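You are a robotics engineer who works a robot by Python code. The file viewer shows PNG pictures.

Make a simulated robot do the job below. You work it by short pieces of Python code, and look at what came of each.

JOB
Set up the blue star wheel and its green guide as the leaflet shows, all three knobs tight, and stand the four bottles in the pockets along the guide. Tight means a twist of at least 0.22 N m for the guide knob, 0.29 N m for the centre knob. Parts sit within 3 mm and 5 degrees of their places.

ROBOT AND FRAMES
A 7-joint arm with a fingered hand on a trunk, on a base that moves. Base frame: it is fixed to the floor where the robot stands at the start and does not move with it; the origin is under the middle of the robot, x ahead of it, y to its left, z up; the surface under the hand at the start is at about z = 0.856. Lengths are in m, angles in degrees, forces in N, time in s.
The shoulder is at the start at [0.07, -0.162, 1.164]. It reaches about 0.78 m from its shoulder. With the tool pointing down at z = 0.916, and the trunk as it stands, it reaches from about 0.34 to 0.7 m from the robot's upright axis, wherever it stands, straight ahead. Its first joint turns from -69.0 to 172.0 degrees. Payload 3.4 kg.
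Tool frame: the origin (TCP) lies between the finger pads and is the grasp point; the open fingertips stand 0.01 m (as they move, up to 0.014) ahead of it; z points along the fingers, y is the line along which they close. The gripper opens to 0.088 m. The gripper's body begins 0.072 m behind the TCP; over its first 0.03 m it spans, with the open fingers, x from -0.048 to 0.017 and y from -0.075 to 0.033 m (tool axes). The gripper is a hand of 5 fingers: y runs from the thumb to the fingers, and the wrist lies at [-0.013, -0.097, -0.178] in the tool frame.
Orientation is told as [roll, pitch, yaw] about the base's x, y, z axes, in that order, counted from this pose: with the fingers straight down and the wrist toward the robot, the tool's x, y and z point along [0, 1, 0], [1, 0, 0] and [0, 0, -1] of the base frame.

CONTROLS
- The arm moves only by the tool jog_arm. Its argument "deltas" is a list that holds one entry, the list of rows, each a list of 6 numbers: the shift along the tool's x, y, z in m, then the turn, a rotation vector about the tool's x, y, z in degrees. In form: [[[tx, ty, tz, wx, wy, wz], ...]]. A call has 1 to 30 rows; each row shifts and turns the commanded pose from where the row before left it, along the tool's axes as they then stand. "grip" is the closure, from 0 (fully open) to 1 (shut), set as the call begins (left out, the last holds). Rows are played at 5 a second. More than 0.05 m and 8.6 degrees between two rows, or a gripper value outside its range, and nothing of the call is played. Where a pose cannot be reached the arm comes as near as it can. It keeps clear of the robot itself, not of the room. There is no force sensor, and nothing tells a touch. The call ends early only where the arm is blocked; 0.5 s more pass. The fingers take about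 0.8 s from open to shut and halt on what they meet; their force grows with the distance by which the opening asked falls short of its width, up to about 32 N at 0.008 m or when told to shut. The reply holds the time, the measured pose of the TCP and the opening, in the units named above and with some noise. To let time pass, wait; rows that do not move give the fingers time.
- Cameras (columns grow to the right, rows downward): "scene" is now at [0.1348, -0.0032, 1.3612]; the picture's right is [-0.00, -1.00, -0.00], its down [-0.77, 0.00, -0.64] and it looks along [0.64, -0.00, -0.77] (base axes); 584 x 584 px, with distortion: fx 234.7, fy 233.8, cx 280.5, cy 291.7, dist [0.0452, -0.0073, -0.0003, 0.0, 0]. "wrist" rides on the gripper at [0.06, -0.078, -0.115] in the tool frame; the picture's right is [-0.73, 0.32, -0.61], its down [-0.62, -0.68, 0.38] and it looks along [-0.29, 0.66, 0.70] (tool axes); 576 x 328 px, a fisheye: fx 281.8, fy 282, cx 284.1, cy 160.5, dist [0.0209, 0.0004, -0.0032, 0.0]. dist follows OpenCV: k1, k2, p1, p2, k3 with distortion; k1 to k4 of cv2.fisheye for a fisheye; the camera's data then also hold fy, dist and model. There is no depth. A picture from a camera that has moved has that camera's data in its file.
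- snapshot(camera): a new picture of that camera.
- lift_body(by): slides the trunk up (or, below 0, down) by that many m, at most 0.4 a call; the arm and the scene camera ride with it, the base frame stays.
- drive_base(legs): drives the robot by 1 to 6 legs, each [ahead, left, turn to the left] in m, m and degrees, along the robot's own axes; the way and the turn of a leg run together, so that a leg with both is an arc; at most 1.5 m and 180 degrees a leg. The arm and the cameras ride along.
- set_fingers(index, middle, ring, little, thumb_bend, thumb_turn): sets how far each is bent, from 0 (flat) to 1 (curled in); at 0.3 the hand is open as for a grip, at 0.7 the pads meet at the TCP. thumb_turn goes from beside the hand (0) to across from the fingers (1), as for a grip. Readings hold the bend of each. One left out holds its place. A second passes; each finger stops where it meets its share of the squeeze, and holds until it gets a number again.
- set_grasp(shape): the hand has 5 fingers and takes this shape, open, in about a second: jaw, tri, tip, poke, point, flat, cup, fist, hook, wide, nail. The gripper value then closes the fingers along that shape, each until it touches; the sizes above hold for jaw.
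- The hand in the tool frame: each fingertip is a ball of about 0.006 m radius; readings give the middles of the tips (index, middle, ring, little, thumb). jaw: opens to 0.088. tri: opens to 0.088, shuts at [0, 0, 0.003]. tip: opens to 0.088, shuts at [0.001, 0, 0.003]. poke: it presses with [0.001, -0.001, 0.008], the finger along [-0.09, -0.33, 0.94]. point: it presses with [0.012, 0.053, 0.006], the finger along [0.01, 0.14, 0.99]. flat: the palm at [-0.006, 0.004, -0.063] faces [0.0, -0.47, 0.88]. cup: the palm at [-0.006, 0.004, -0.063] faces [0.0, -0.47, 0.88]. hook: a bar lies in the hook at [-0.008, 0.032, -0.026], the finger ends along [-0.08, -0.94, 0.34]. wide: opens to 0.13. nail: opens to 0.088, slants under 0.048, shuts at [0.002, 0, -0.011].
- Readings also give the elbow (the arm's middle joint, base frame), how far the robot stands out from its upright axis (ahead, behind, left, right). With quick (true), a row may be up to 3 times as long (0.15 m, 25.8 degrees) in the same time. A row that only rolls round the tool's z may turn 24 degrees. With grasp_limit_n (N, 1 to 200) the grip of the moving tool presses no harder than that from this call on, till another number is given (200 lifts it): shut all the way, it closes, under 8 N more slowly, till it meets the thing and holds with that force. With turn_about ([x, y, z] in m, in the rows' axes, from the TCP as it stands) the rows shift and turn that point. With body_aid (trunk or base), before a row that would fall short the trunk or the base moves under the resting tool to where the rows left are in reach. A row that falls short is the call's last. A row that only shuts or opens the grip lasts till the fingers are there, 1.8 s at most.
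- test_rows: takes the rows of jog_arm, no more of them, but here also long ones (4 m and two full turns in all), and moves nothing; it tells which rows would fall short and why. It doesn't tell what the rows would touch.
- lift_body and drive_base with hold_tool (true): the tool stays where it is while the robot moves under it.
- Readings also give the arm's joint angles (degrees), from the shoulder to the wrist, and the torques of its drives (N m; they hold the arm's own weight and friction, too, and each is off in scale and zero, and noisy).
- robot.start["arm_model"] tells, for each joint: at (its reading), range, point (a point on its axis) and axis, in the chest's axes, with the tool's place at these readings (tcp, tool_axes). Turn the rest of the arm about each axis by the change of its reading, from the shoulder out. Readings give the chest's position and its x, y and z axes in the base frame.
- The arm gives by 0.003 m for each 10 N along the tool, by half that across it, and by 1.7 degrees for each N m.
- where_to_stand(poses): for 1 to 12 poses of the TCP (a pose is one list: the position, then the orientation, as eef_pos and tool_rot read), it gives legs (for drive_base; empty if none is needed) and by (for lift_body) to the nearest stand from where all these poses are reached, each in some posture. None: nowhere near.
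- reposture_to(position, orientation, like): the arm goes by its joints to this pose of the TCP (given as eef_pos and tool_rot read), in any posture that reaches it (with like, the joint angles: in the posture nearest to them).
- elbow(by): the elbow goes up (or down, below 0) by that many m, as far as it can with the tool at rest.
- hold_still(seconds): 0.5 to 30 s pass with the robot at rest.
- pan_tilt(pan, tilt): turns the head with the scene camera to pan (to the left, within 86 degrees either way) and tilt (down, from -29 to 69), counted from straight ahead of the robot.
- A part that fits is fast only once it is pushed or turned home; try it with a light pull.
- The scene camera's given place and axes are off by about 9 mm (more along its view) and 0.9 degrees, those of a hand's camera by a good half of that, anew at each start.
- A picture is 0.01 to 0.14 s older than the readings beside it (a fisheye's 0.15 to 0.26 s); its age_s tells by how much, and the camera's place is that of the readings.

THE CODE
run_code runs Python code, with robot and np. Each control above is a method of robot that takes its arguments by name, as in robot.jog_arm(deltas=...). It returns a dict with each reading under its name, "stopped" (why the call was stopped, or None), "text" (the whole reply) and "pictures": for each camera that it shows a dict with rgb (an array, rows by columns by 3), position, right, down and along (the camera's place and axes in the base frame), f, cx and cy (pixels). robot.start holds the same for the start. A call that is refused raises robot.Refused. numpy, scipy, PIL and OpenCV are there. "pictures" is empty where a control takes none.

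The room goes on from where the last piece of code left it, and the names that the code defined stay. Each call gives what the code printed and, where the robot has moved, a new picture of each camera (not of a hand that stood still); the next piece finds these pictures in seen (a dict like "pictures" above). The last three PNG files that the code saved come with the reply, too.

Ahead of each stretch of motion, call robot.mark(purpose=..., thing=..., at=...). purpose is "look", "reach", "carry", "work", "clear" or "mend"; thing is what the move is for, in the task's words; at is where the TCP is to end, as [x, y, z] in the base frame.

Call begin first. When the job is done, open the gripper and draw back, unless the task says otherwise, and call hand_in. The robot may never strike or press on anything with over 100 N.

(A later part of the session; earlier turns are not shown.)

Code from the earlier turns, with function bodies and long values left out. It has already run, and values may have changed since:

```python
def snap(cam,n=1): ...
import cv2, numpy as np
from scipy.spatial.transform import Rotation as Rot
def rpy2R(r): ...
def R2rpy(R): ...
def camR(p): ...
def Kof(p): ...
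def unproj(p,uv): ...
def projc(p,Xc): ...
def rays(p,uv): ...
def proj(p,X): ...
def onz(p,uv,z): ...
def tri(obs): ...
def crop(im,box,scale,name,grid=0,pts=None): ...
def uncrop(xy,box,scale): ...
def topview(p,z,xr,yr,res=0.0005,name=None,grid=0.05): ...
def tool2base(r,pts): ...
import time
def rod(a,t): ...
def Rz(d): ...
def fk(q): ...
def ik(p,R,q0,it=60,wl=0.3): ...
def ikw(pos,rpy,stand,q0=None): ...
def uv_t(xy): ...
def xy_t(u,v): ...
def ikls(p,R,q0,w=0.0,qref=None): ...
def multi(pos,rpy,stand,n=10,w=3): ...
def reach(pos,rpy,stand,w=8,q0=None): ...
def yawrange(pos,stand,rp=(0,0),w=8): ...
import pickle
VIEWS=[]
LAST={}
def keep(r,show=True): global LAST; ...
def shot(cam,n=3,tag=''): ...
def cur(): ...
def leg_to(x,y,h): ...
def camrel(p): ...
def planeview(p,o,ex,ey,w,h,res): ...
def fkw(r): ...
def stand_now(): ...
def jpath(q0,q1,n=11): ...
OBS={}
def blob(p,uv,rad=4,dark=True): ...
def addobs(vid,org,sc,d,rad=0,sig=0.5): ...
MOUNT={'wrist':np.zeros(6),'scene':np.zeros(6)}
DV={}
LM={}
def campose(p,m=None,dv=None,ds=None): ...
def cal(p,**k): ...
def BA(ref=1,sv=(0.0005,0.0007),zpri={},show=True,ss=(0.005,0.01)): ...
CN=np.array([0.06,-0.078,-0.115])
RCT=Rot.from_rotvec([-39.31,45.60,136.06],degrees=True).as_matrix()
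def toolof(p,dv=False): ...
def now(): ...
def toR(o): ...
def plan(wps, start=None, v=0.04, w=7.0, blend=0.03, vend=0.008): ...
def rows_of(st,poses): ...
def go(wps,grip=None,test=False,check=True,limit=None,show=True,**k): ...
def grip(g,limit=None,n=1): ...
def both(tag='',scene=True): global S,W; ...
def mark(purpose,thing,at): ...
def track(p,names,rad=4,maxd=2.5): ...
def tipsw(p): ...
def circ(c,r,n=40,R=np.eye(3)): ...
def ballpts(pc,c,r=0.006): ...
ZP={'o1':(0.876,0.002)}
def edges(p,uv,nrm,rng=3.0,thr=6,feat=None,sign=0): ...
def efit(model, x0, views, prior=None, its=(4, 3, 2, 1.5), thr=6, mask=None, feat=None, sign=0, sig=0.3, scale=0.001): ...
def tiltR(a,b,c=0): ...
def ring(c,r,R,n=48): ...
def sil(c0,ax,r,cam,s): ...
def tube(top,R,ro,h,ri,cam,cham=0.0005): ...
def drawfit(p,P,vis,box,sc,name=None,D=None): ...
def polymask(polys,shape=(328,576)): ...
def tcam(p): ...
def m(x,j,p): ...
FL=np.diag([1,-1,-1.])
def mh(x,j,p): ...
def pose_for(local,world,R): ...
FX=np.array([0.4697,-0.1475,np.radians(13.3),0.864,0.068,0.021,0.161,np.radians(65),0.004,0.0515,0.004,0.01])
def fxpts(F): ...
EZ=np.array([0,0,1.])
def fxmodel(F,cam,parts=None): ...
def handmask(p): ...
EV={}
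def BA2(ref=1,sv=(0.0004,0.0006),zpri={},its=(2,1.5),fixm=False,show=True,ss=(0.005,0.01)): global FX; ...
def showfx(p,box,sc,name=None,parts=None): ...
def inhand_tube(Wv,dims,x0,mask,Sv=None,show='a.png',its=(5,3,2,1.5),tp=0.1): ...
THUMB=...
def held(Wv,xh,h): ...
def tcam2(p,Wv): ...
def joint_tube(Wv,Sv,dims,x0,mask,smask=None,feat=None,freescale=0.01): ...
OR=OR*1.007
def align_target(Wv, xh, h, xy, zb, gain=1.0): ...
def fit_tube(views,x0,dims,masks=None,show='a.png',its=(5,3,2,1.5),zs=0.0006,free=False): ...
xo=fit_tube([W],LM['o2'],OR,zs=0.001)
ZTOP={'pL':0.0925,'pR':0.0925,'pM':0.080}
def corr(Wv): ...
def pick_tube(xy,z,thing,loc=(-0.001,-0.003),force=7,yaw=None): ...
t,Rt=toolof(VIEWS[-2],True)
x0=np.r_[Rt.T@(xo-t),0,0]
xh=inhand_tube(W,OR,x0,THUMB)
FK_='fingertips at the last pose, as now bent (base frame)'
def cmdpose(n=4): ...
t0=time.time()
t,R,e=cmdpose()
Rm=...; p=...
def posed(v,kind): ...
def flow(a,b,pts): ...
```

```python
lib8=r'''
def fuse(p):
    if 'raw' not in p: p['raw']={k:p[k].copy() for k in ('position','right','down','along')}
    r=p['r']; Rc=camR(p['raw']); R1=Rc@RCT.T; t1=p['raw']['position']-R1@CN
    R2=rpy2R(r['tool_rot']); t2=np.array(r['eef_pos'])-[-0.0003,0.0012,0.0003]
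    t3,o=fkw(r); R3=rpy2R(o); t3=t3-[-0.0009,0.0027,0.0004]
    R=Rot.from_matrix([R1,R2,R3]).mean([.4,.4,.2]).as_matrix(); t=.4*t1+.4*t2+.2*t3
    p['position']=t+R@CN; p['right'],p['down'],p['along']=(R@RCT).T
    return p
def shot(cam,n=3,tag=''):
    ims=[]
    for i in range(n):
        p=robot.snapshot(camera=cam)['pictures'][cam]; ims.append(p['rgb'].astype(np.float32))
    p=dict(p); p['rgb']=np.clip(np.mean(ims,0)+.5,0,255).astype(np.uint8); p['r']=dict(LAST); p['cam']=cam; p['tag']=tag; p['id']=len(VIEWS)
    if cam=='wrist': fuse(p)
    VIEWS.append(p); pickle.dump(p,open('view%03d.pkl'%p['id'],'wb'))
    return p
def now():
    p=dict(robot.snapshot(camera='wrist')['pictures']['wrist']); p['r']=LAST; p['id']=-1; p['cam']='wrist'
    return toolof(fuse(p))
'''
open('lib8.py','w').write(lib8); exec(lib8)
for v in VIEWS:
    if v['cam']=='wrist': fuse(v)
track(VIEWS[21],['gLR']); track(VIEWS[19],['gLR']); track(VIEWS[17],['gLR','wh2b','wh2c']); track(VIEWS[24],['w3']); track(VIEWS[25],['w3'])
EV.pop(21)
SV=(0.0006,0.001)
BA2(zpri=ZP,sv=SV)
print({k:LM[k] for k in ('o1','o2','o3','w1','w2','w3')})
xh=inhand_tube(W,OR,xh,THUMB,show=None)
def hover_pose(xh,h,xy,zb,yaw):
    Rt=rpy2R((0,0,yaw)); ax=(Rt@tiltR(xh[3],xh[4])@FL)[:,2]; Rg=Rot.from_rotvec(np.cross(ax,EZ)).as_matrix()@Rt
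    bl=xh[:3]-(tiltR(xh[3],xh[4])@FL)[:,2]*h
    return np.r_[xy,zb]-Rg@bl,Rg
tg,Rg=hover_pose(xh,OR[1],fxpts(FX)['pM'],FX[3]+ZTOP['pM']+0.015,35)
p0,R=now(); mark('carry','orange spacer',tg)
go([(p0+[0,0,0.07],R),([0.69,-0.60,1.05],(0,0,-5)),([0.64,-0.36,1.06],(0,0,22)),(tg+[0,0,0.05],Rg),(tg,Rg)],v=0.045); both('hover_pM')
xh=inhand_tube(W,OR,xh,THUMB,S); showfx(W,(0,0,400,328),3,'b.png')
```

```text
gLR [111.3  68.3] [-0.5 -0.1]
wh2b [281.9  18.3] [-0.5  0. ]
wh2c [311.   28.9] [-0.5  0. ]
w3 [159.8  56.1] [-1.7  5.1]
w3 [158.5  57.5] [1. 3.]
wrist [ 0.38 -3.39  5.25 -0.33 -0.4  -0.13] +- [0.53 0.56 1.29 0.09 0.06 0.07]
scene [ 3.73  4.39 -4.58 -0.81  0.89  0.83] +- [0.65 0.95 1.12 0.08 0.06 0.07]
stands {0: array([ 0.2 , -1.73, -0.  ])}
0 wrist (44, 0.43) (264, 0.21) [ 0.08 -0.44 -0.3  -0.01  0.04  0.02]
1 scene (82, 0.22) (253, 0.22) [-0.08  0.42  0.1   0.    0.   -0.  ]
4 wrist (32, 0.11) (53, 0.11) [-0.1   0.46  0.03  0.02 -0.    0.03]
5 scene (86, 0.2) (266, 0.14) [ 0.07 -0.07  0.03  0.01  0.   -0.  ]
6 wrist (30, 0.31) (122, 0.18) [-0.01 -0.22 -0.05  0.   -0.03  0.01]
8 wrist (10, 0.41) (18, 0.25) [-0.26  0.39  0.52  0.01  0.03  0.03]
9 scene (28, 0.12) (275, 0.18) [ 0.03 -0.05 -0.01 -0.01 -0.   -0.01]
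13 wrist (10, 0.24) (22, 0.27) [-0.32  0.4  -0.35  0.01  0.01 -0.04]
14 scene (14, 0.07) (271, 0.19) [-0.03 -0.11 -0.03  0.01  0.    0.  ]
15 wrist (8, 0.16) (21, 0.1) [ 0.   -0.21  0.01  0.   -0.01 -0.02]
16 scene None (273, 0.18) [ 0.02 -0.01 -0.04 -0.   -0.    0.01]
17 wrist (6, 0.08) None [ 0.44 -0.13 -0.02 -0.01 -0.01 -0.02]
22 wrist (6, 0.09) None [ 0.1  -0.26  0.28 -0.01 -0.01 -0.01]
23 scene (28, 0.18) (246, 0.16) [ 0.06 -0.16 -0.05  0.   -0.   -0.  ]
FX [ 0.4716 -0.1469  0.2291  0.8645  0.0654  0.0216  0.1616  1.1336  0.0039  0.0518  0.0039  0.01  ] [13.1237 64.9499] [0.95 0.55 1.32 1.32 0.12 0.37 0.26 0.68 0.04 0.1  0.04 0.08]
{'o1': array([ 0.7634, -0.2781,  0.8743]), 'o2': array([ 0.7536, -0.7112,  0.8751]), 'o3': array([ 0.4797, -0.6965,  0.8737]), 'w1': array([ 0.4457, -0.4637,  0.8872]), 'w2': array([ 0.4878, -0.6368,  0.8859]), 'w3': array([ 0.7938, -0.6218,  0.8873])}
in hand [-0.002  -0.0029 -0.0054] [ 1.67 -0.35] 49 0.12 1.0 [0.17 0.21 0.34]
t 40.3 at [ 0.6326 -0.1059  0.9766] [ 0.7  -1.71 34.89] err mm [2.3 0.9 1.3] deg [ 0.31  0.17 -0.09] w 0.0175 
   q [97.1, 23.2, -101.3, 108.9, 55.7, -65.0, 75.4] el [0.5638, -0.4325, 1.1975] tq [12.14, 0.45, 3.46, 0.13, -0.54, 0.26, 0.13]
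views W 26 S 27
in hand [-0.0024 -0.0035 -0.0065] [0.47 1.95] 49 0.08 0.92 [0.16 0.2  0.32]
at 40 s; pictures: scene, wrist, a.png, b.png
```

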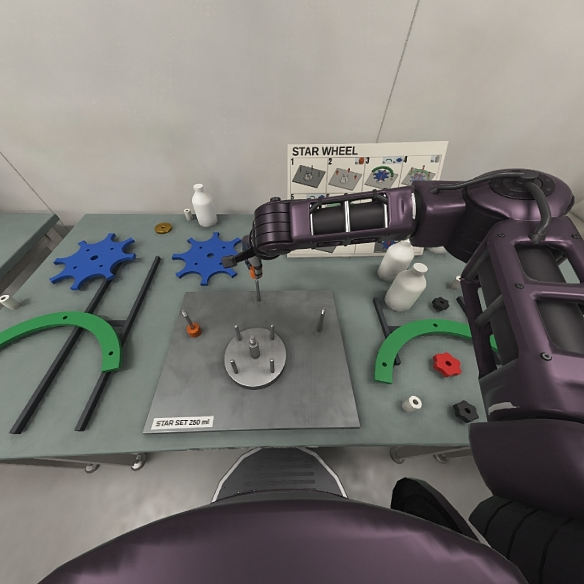

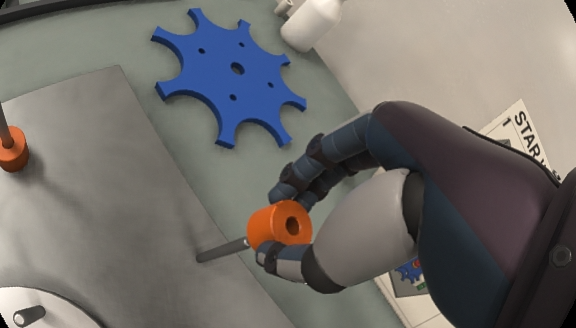

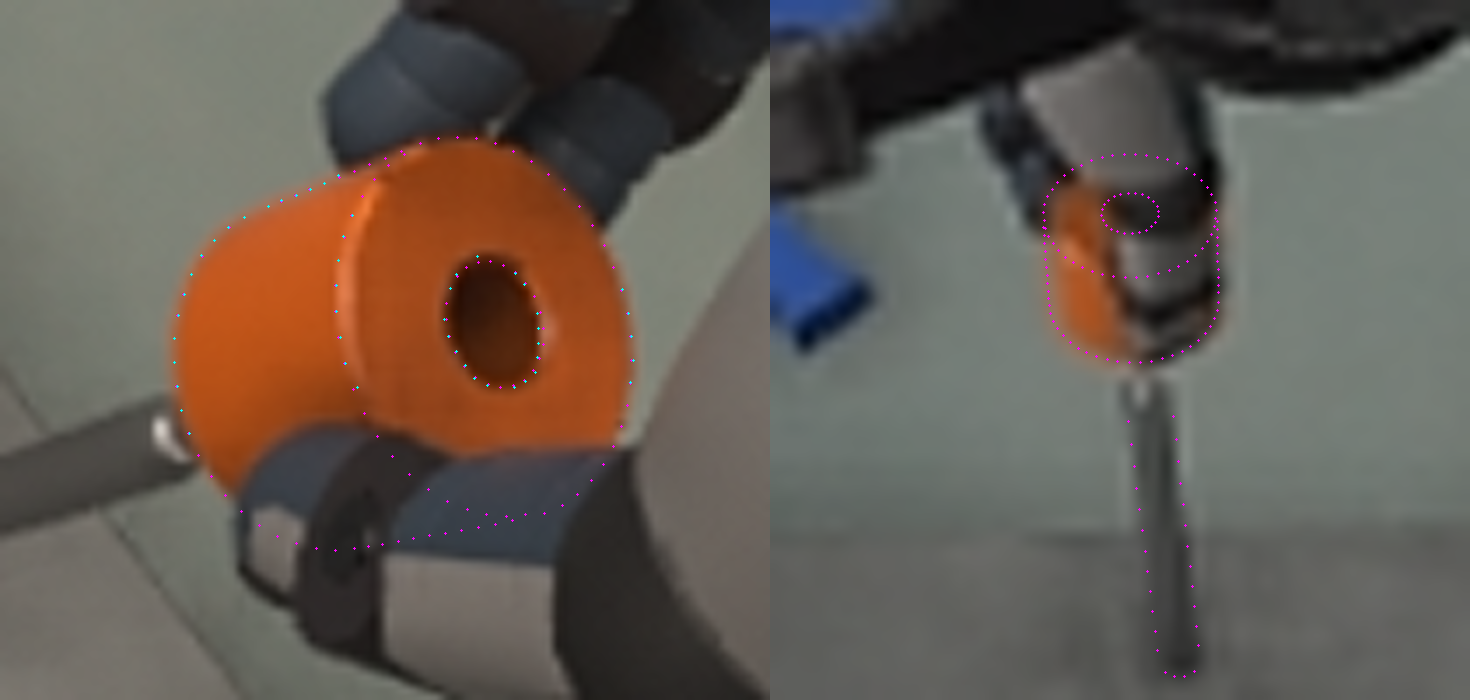

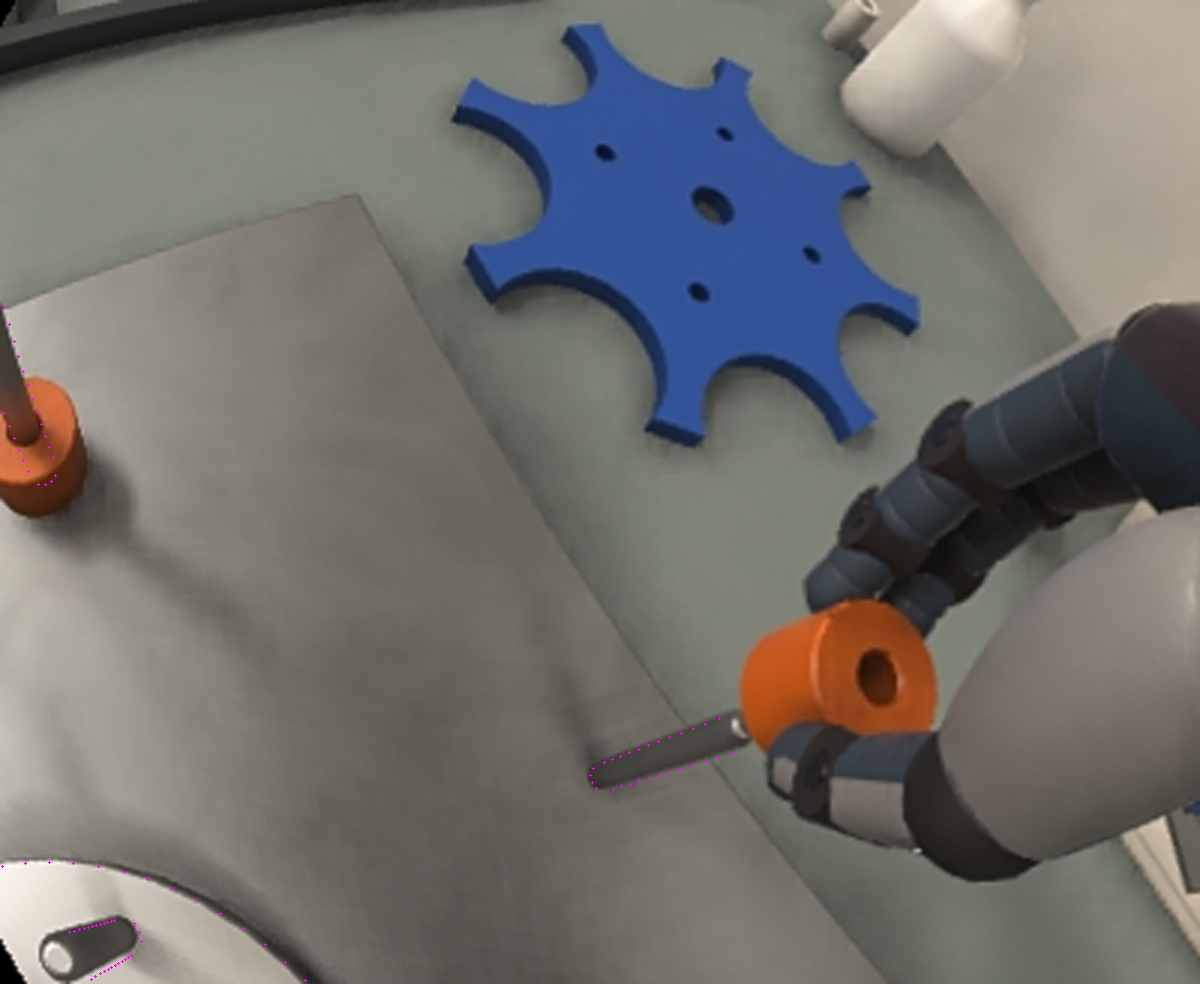

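```python
track(W,['wh1NL','wh1NR','wh1FL','wh1FR']); addobs(W['id'],(0,0),3,dict(plFL=(359,194)),sig=0.7)
EV[W['id']]=['pM','pin1','disc']; EV[S['id']]=['pM','pR','pin1','pin2','pin3','pin4','hub','disc']
BA2(zpri=ZP,sv=SV,show=False); print(DV[W['id']]*1000,MOUNT['wrist']*1000,FX)
xh=inhand_tube(W,OR,xh,THUMB,S,its=(2,1.5),show=None)
print(held(W,xh,OR[1]),fxpts(FX)['pM'])
def insert(xh,dims,post,ztop,thing,mask,gain=0.7,depth=0.008):
    tg,Rg=align_target(W,xh,dims[1],fxpts(FX)[post],ztop-depth,gain)
    mark('carry',thing,tg)
    go([(tg+[0,0,depth+0.007],Rg),(tg,Rg)],v=0.008,vend=0.004,blend=0.004); both('ins_'+post)
    x2=inhand_tube(W,dims,xh,mask,S); print('slip mm',((x2-xh)[:3]*1000).round(1),held(W,x2,dims[1]),fxpts(FX)[post]); return x2
x2=insert(xh,OR,'pM',FX[3]+ZTOP['pM'],'orange spacer',THUMB)
```

```text
wh1NL [202.   50.9] [-0.9 -0.5]
wh1NR [233.5  97.4] [-1.  -0.5]
wh1FL [241.9  44.6] [-0.7 -0.4]
wh1FR [270.9  84.8] [-0.9 -0.5]
[ 0.6903 -0.6315  0.0094 -0.21   -0.4319 -0.133 ] [ 0.4127 -3.3985  5.4494 -5.5016 -7.2276 -2.3137] [ 0.4716 -0.1468  0.2295  0.8643  0.0654  0.0217  0.1617  1.1333  0.0039  0.0518  0.0039  0.0099]
in hand [-0.0024 -0.0035 -0.0066] [0.35 1.97] 42 0.08 1.0 [0.17 0.21 0.34]
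(array([ 0.6317, -0.1107,  0.9831]), array([ 0.6316, -0.1096,  0.962 ]), array([ 0.0068, -0.0515,  0.9987])) [ 0.629 -0.11 ]
t 41.7 at [ 0.6309 -0.1059  0.949 ] [-1.46 -0.58 34.93] err mm [ 0.9 -0.1 -1.7] deg [-0.35 -0.04 -0.01] w 0.0173 
   q [94.5, 21.4, -103.2, 107.9, 52.7, -66.0, 76.2] el [0.567, -0.4241, 1.1819] tq [11.78, -0.25, 3.25, 0.11, -0.61, 0.24, 0.14]
views W 28 S 29
in hand [-0.0023 -0.0027 -0.0057] [1.17 1.7 ] 49 0.08 0.96 [0.17 0.21 0.34]
slip mm [0.1 0.7 0.8] (array([ 0.6298, -0.1093,  0.9548]), array([ 0.6296, -0.1093,  0.9337]), array([0.0108, 0.0025, 0.9999])) [ 0.629 -0.11 ]
at 42 s; pictures: scene, wrist, a.png
```

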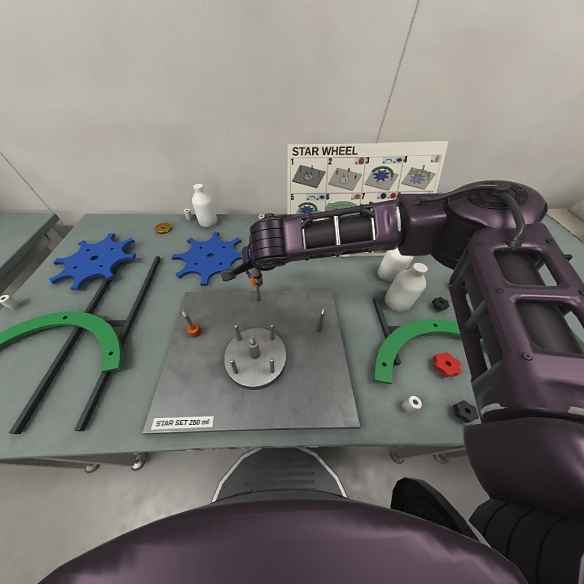

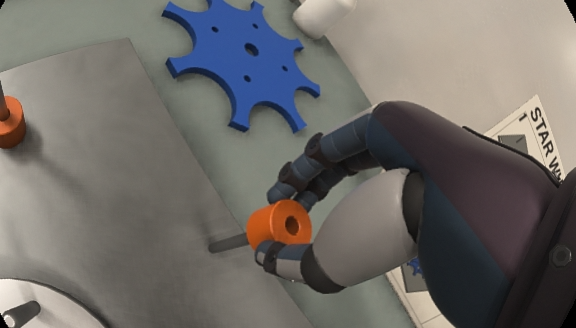

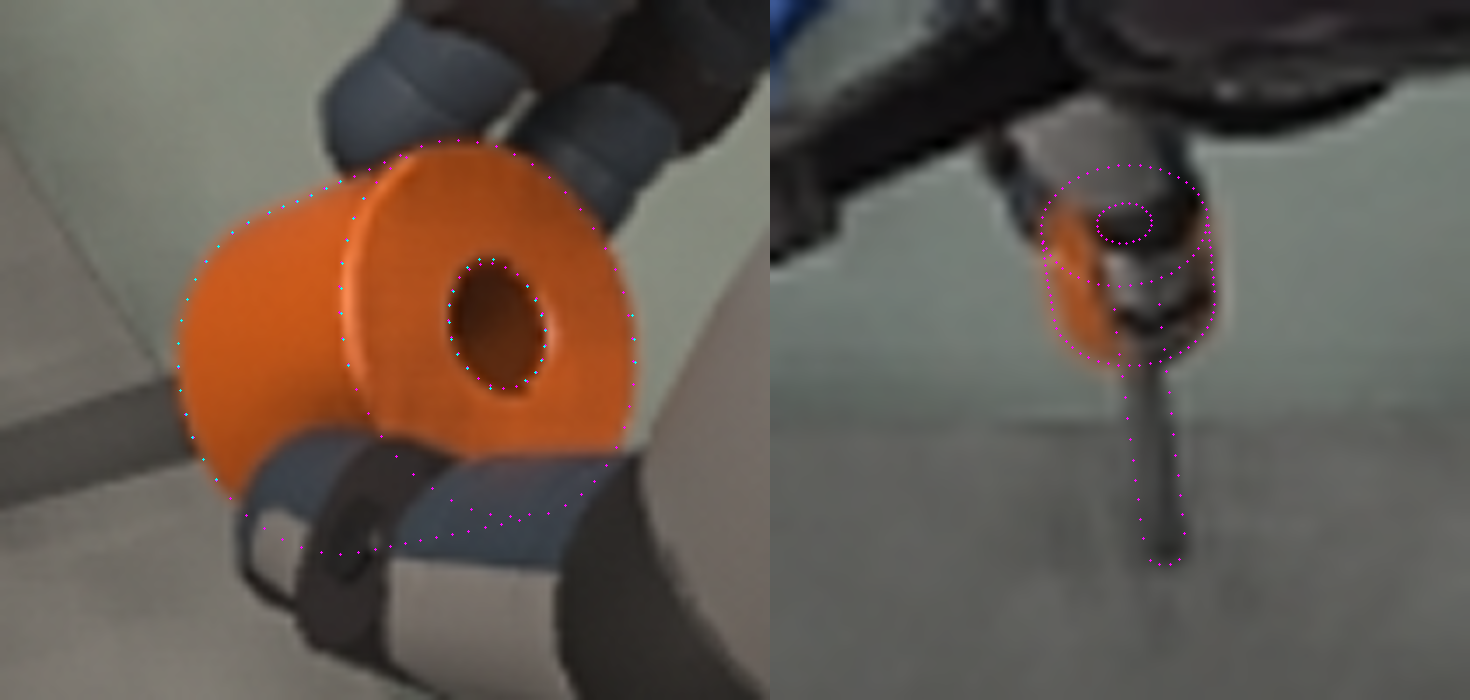

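```python
def slide_release(x2,dims,zb,thing,g=0.35,dxy=(0,0)):
    top,b,ax=held(W,x2,dims[1]); p,R=now(); tg=p+[dxy[0],dxy[1],zb-b[2]]
    mark('carry',thing,tg); go([(tg,R)],v=0.02,show=False)
    mark('clear',thing,tg); grip(g); both('rel',False)
slide_release(x2,OR,0.869,'orange spacer')
crop(W['rgb'],(200,150,380,290),4,'b.png')
p,R=now(); tg=np.r_[LM['o3'][:2],0.925]+[0.003,0,0]
wps=[(p+[0,0,0.10],R),([0.62,-0.36,1.05],(0,0,20)),([0.58,-0.60,1.04],(0,0,0)),(tg+[0.01,0,0.06],(0,0,-10)),(tg,(0,0,-10))]
mark('reach','orange spacer',tg); go(wps,v=0.048); both('hover_o3')
crop(W['rgb'],(0,0,400,328),3,'a.png',grid=20,pts=proj(cal(W),np.array(list(LM.values()))))
```

```text
grip 0.35 w 0.0577 tips [[0.0083, 0.034, 0.0032], [-0.0067, 0.0352, 0.0036], [-0.0211, -0.006, -0.0476], [-0.0312, -0.007, -0.0513], [0.0, -0.0351, 0.0033]] bend [0.44, 0.44, 0.95, 0.97, 0.44, 0.99] None
views W 30 S 29
t 49.8 at [ 0.4809 -0.6956  0.9246] [ -0.03  -0.26 -10.01] err mm [-1.9  0.9 -0.4] deg [-0.07 -0.25 -0.01] w 0.0577 
   q [100.0, 135.3, -106.1, 126.1, 66.9, -51.3, 19.9] el [0.122, -0.6839, 1.1215] tq [-2.69, -2.52, 2.97, 1.05, -0.22, 0.6, 0.14]
views W 31 S 32
at 50 s; pictures: scene, wrist, b.png, a.png
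```

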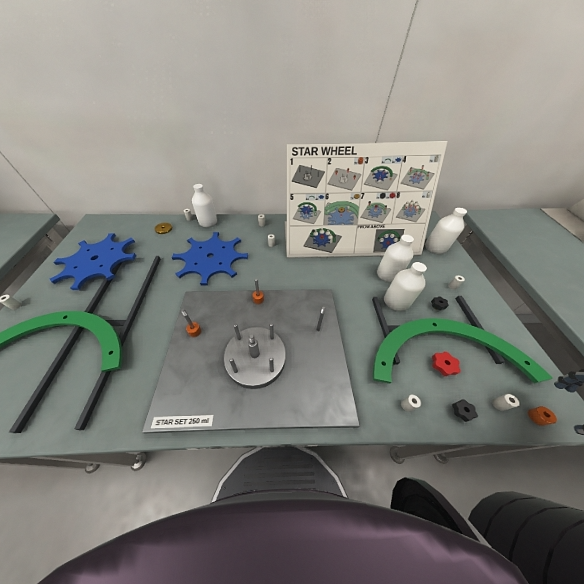

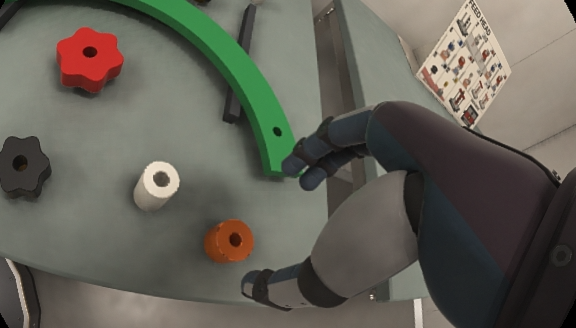

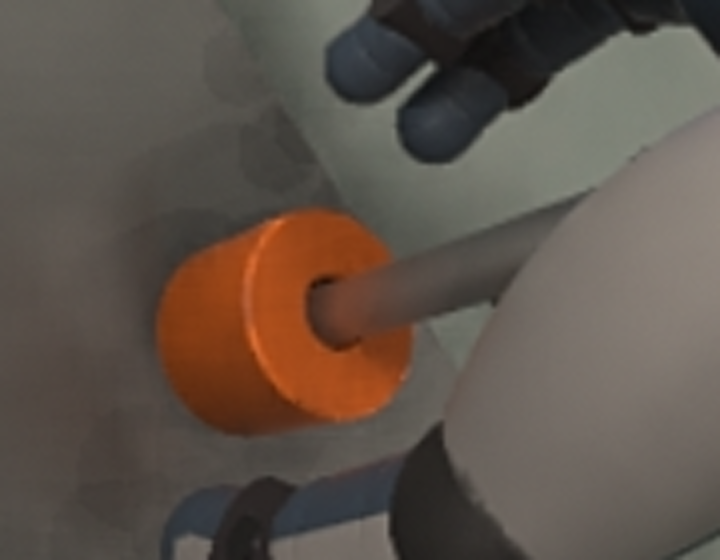

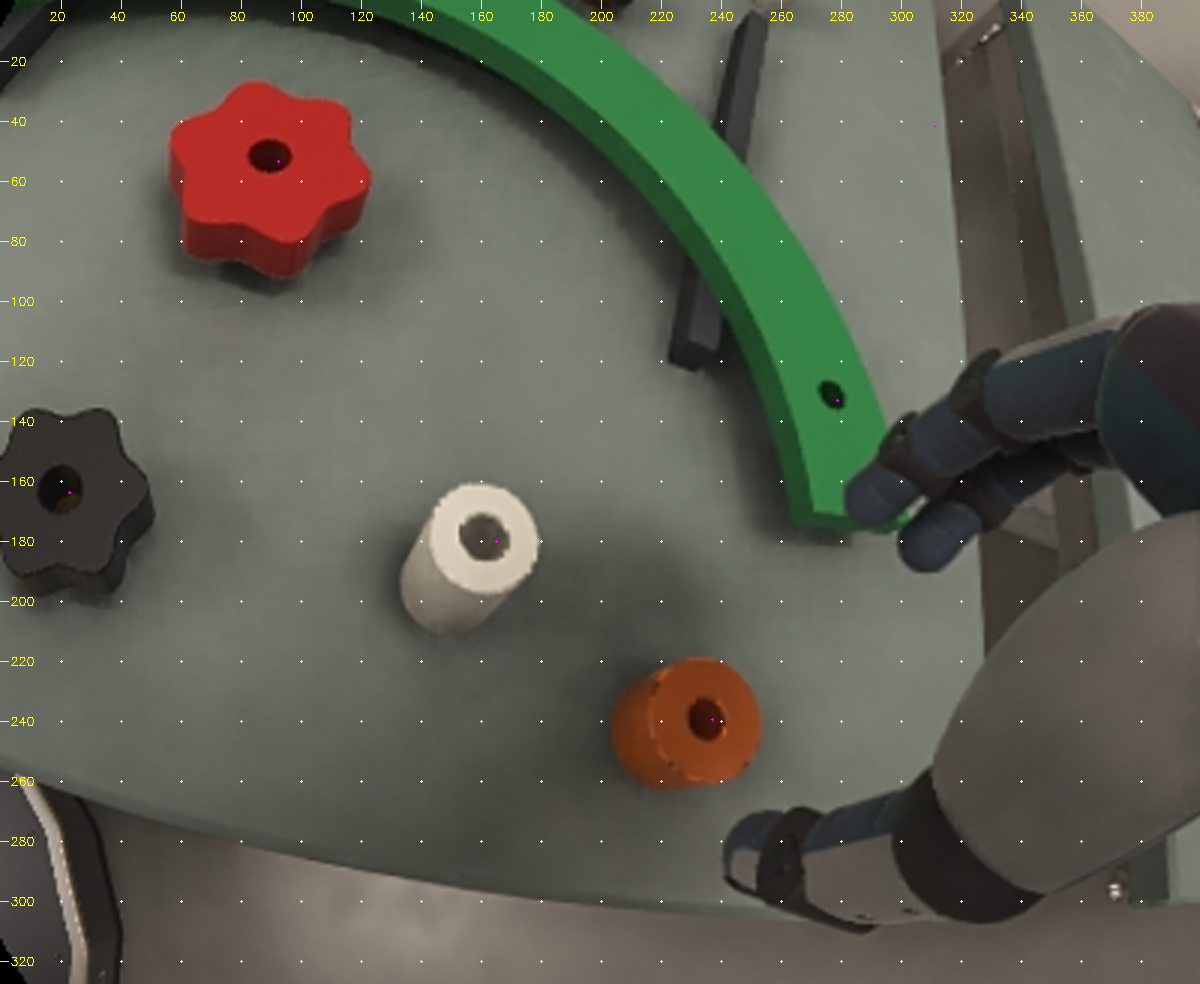

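```python
for k,xy,rad in (('red',(270,156),9.5),('k2',(60,489),10),('w2',(484,537),10.5),('o3',(707,719),9),('gRR',(832,394),7)):
    addobs(W['id'],(0,0),3,{k:xy},rad)
for k in ('red','k2','w2','o3'): OBS[(W['id'],k)]=(OBS[(W['id'],k)][0],0.5)
track(S,['w3','w1','w2','k2','red','gRL','gRM','gRR','wh1NL','wh1FR','gLM','gLR']); EV[S['id']]=['pR','pin1','pin2','pin3','pin4','hub','disc']
BA2(zpri=ZP,sv=SV,show=False); print(DV[W['id']]*1000,MOUNT['wrist']*1000,FX)
print({k:LM[k] for k in ('o1','o2','o3','w1','w2','w3','red','k2','gRL','gRM','gRR')})
xo=fit_tube([W],LM['o3'],OR,zs=0.001,show='b.png')
pick_tube(xo[:2],0.870,'orange spacer')
t,Rt=toolof(VIEWS[-2],True); x0=np.r_[Rt.T@(xo-t),0,0]; print('before',x0)
xh=inhand_tube(W,OR,np.r_[-0.002,-0.003,x0[2],0,0],THUMB)
```

```text
moved 31 k2 [-0.8774 -0.8808]
w3 [459.4 278. ] [ 0.2 -0.1]
w1 [414.  400.5] [-0.1  0. ]
w2 [511.7 399.8] [0. 0.]
k2 [466.4 409.3] [-0.1 -0.1]
red [447.1 362.1] [-0.   0.1]
gRL [383.2 363.2] [-0.  0.]
gRM [434.2 324. ] [-0. -0.]
gRR [526.8 362.4] [ 0.1 -0. ]
wh1NL [195.4 263.2] [-0.1  0.1]
wh1FR [223.2 246.9] [-0.2 -0.1]
gLM [ 64.7 316.8] [-0.  0.]
gLR [110.4 352.2] [0. 0.]
[ 0.1734 -0.3752 -0.0337 -0.1827 -0.0212  0.0173] [ 0.4891 -3.3864  6.0352 -5.9429 -7.0587 -1.8753] [ 0.472  -0.1466  0.2289  0.864   0.0654  0.0218  0.1617  1.1332  0.0039  0.0518  0.0039  0.01  ]
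{'o1': array([ 0.7638, -0.2779,  0.8738]), 'o2': array([ 0.754 , -0.7113,  0.8746]), 'o3': array([ 0.4791, -0.6948,  0.8747]), 'w1': array([ 0.4457, -0.4631,  0.8874]), 'w2': array([ 0.4871, -0.6351,  0.8871]), 'w3': array([ 0.7943, -0.6219,  0.8868]), 'red': array([ 0.5441, -0.5455,  0.8765]), 'k2': array([ 0.4551, -0.5581,  0.8773]), 'gRL': array([ 0.513 , -0.4169,  0.8756]), 'gRM': array([ 0.6367, -0.5377,  0.8767]), 'gRR': array([ 0.5793, -0.7016,  0.8764])}
tube [ 0.4792 -0.6952  0.8745] 81 0.17 0.99 [0.13 0.15 0.35]
t 51.1 at [ 0.4818 -0.694   0.8679] [  0.28   0.38 -10.  ] err mm [-0.3  0.3 -2.1] deg [0.34 0.33 0.01] w 0.0577 
   q [104.6, 134.3, -119.3, 121.8, 58.7, -44.9, 21.4] el [0.1305, -0.6827, 1.103] tq [-2.55, -3.38, 2.89, 1.65, -0.09, 0.67, 0.02]
views W 33 S 32
grip 1.0 w 0.0202 tips [[0.0064, 0.0126, 0.0031], [-0.0064, 0.0138, 0.0029], [-0.021, -0.0063, -0.0469], [-0.0312, -0.007, -0.0513], [0.0003, -0.0212, 0.0029]] bend [0.63, 0.63, 0.95, 0.97, 0.57, 1.0] None
views W 34 S 32
before [-0.0016 -0.0024 -0.0065  0.      0.    ]
in hand [-0.0006 -0.0051 -0.0062] [ 1.1  -0.93] 51 0.16 1.0 [0.16 0.21 0.35]
at 53 s; pictures: scene, wrist, b.png, a.png
```

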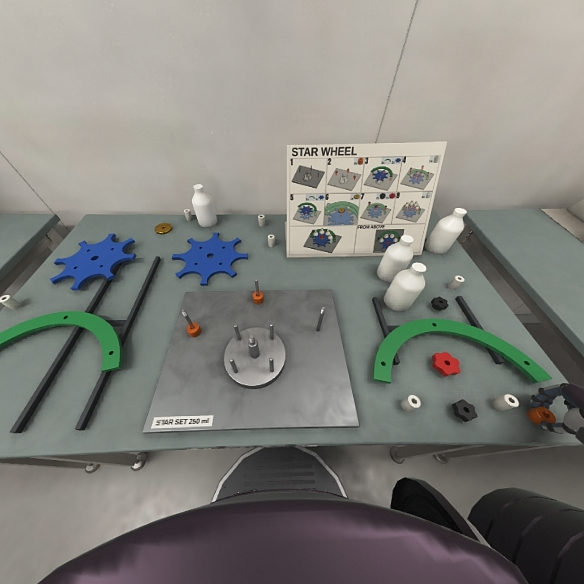

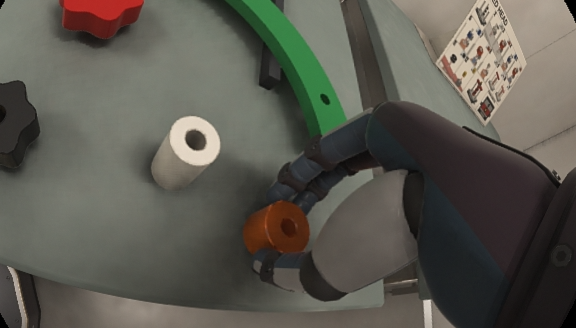

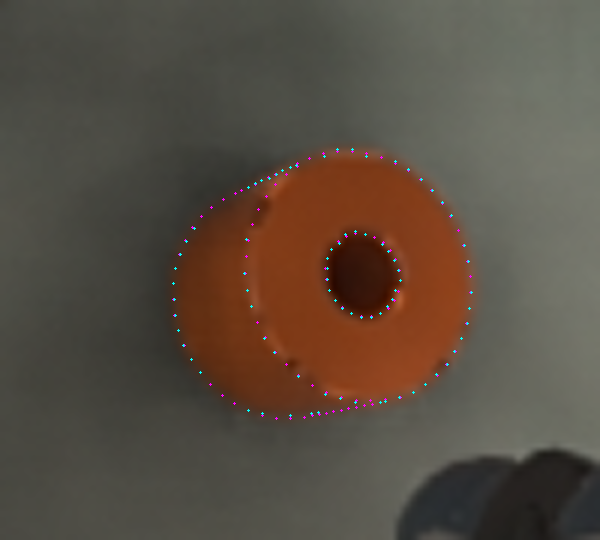

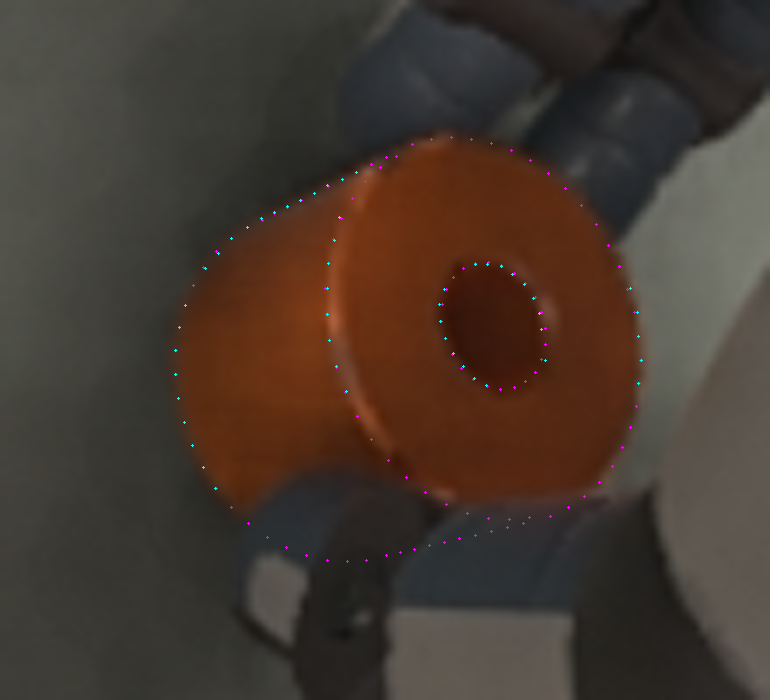

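```python
def locview(p,parts,lms=(),show=None,its=(3,2,1.5),sv=(0.0007,0.001),extra=None):
    # pose of one view against the known fixture and landmarks (mounts fixed)
    pts=[]
    for k in lms:
        pc=cal(p); uv=proj(pc,LM[k])[0]
        if not(8<uv[0]<p['rgb'].shape[1]-8 and 8<uv[1]<p['rgb'].shape[0]-8): continue
        if p['cam']=='wrist' and handmask(p)[int(uv[1]),int(uv[0])]: continue
        u2=blob(p,uv,max(2.5,0.0068*p['f']/np.linalg.norm(LM[k]-pc['position'])))
        if np.linalg.norm(u2-uv)<3: pts.append((k,u2))
    def m(x,j,_):
        q=cal(p,dv=x); P,T,v=fxmodel(FX,q['position'],parts)
        if extra is not None:
            P2,T2,v2=extra(q['position']); P=np.vstack([P,P2]); T=np.vstack([T,T2]); v=np.r_[v,v2]
        return P,T,v,q
    def pri(x):
        q=cal(p,dv=x); o=[x/np.repeat(sv,3)]
        for k,u in pts: o.append((proj(q,LM[k])[0]-u)/0.35)
        return np.concatenate(o)
    x,info=efit(m,np.zeros(6),[p],prior=pri,its=its,thr=7,mask=handmask(p) if p['cam']=='wrist' else None,sig=0.5)
    DV[p['id']]=x; print('loc',p['id'],(x*np.r_[[1000]*3,[57.3]*3]).round(2),info['n'],round(info['med'],2),[k for k,u in pts])
    if show:
        P,T,v,q=m(x,0,p); drawfit(q,P,v,(0,0,400,328) if p['cam']=='wrist' else (130,240,380,440),3,show,D=info['D'][0])
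tg,Rg=hover_pose(np.r_[xh[:3],0,0],OR[1],fxpts(FX)['pR'],FX[3]+ZTOP['pR']+0.015,40)
p0,R=now(); mark('carry','orange spacer',tg)
go([(p0+[0,0,0.07],R),([0.57,-0.60,1.02],(0,0,5)),([0.59,-0.42,1.05],(0,0,28)),(tg+[0,0,0.05],Rg),(tg,Rg)],v=0.045); both('hover_pR')
xh=inhand_tube(W,OR,xh,THUMB,S); locview(W,['pR','pin1','pin2','pin3','disc'],['wh1NL','wh1NR','wh1FL','wh1FR','w5','w6'],'b.png')
print(held(W,xh,OR[1]),fxpts(FX)['pR'])
```

```text
t 57.3 at [ 0.5778 -0.2701  0.9874] [-0.24  0.33 39.8 ] err mm [ 2.3 -0.2  1.1] deg [-0.4  0.1 -0.2] w 0.018 
   q [92.7, 56.9, -93.1, 137.6, 58.8, -68.3, 60.8] el [0.4977, -0.6002, 1.1755] tq [8.55, 0.12, 2.97, 0.38, -0.51, 0.32, 0.13]
views W 35 S 36
in hand [-0.0001 -0.0034 -0.0059] [ 1.34 -0.82] 49 0.08 1.0 [0.16 0.2  0.32]
loc 35 [ 1.44 -0.44  0.05 -0.   -0.01 -0.01] 143 0.12 ['wh1NR', 'wh1FR', 'w5', 'w6']
(array([ 0.5768, -0.2728,  0.9934]), array([ 0.5765, -0.2735,  0.9723]), array([0.0104, 0.033 , 0.9994])) [ 0.572  -0.2737]
at 57 s; pictures: scene, wrist, a.png, b.png
```

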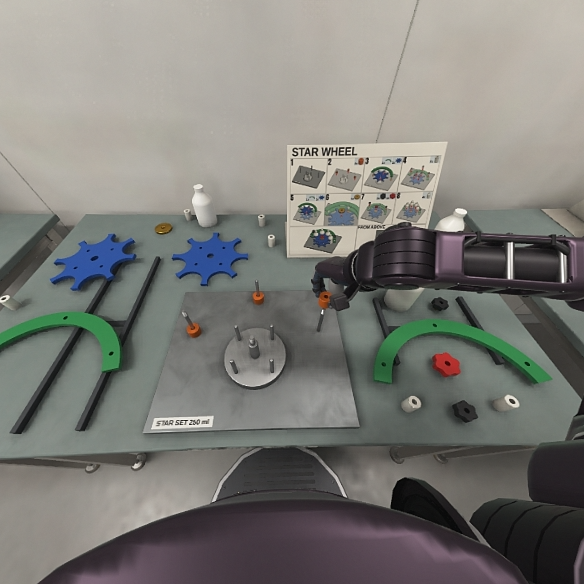

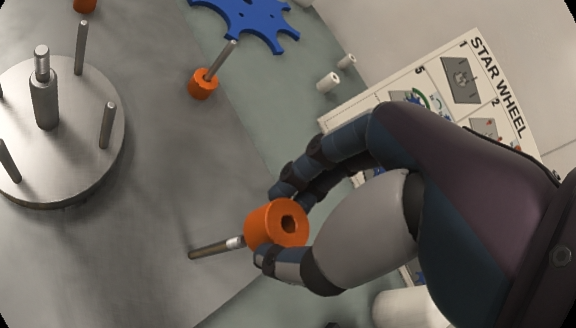

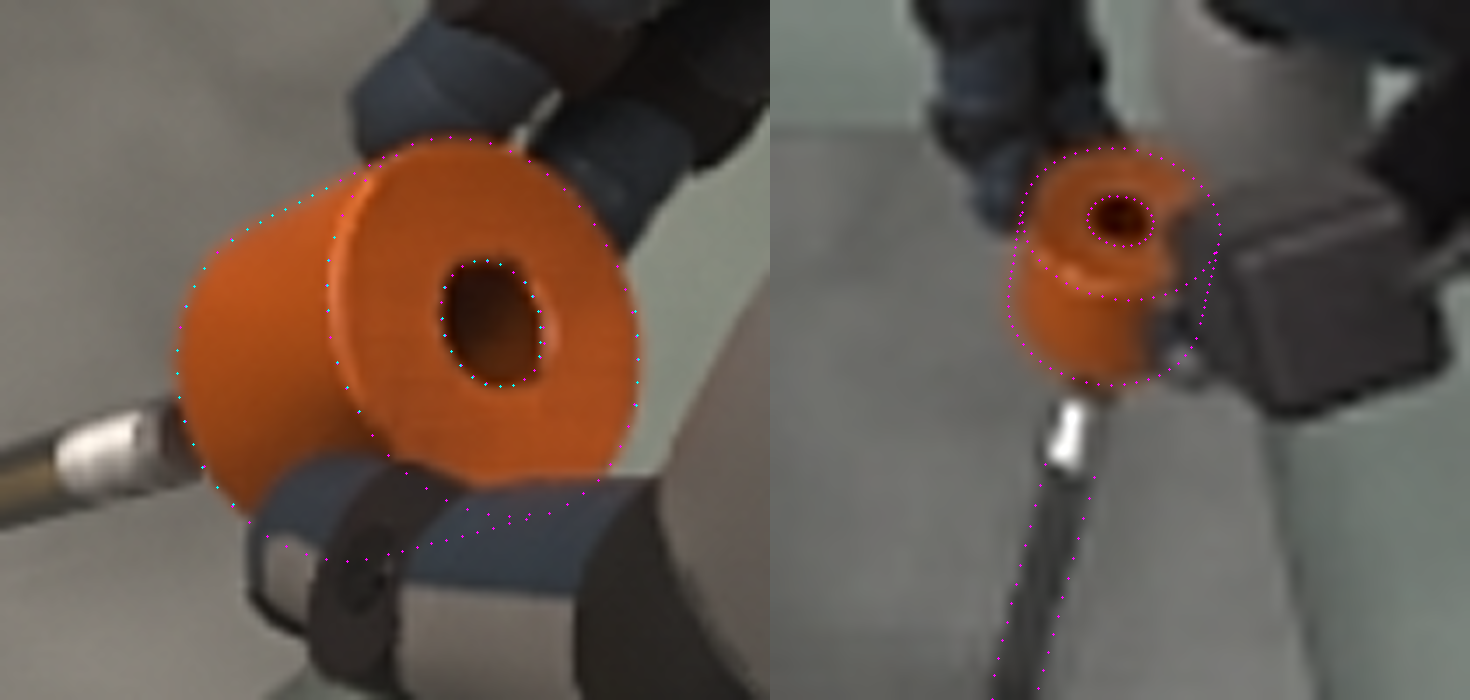

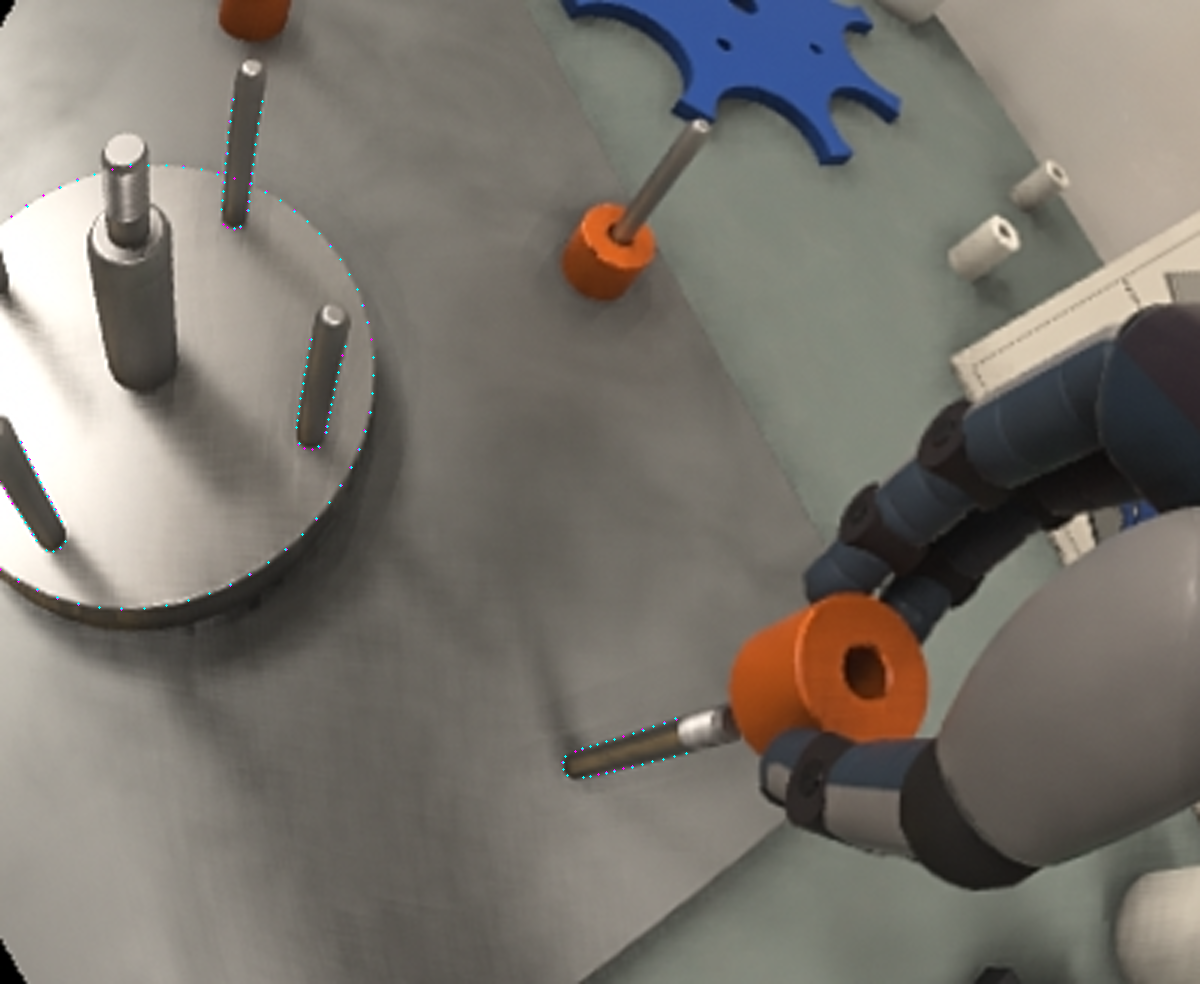

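```python
track(W,['wh1NR','wh1FR','w5','w6']); EV[W['id']]=['pR','pin1','pin2','pin3','hub','disc']
addobs(W['id'],(0,0),3,dict(ctop=(125,151),pin1=(252,67),pin2=(332,315),pM=(701,126)),sig=0.5)
addobs(26,(0,0),3,dict(pin1=(57,958)),sig=0.5)
BA2(zpri=ZP,sv=SV,show=False); print(DV[W['id']]*1000,MOUNT['wrist']*1000,FX,{k:LM[k] for k in ('ctop','pin1','pin2','pM','pL','pR')})
xh=inhand_tube(W,OR,xh,THUMB,None,its=(2,1.5),show=None); print(held(W,xh,OR[1]),fxpts(FX)['pR'])
x2=insert(xh,OR,'pR',FX[3]+ZTOP['pR'],'orange spacer',THUMB)
```

```text
wh1NR [240.8  14.5] [ 0.  -0.2]
wh1FR [271.5  16.1] [-0.2 -0.3]
w5 [334.5  77.2] [-0.3 -0.5]
w6 [352.1  57.2] [-0.1  0.1]
[ 1.1107 -0.3887 -0.1424 -0.0285 -0.5217 -0.5323] [ 0.6134 -3.2827  6.3268 -6.2125 -7.2069 -1.6563] [ 0.472  -0.1466  0.2285  0.8638  0.0654  0.0216  0.1618  1.1334  0.0039  0.0518  0.0039  0.0099] {'ctop': array([ 0.4723, -0.1463,  0.9637]), 'pin1': array([ 0.4995, -0.1026,  0.944 ]), 'pin2': array([ 0.5158, -0.1739,  0.9437]), 'pM': array([ 0.6292, -0.1099,  0.9437]), 'pL': array([0.5056, 0.0112, 0.9558]), 'pR': array([ 0.572 , -0.2737,  0.9548])}
in hand [-0.0003 -0.0032 -0.0057] [ 1.37 -0.84] 47 0.07 1.0 [0.16 0.2  0.33]
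(array([ 0.5767, -0.2729,  0.993 ]), array([ 0.5765, -0.2736,  0.9719]), array([0.0102, 0.0335, 0.9994])) [ 0.5719 -0.2738]
t 58.7 at [ 0.5735 -0.2719  0.9629] [ 0.75 -0.86 39.71] err mm [ 0.4 -1.1 -0.9] deg [ 0.17  0.13 -0.08] w 0.018 
   q [87.9, 58.1, -94.5, 138.8, 51.8, -65.9, 62.8] el [0.4981, -0.6049, 1.1566] tq [8.09, 0.59, 2.85, 1.06, -0.51, 0.3, 0.15]
views W 37 S 38
in hand [-0.0002 -0.0033 -0.0058] [ 1.21 -1.  ] 47 0.15 1.0 [0.17 0.21 0.36]
slip mm [ 0.1 -0.  -0.1] (array([ 0.5711, -0.2743,  0.9687]), array([ 0.5711, -0.2744,  0.9476]), array([0.0019, 0.0074, 1.    ])) [ 0.5719 -0.2738]
at 59 s; pictures: scene, wrist, a.png
```

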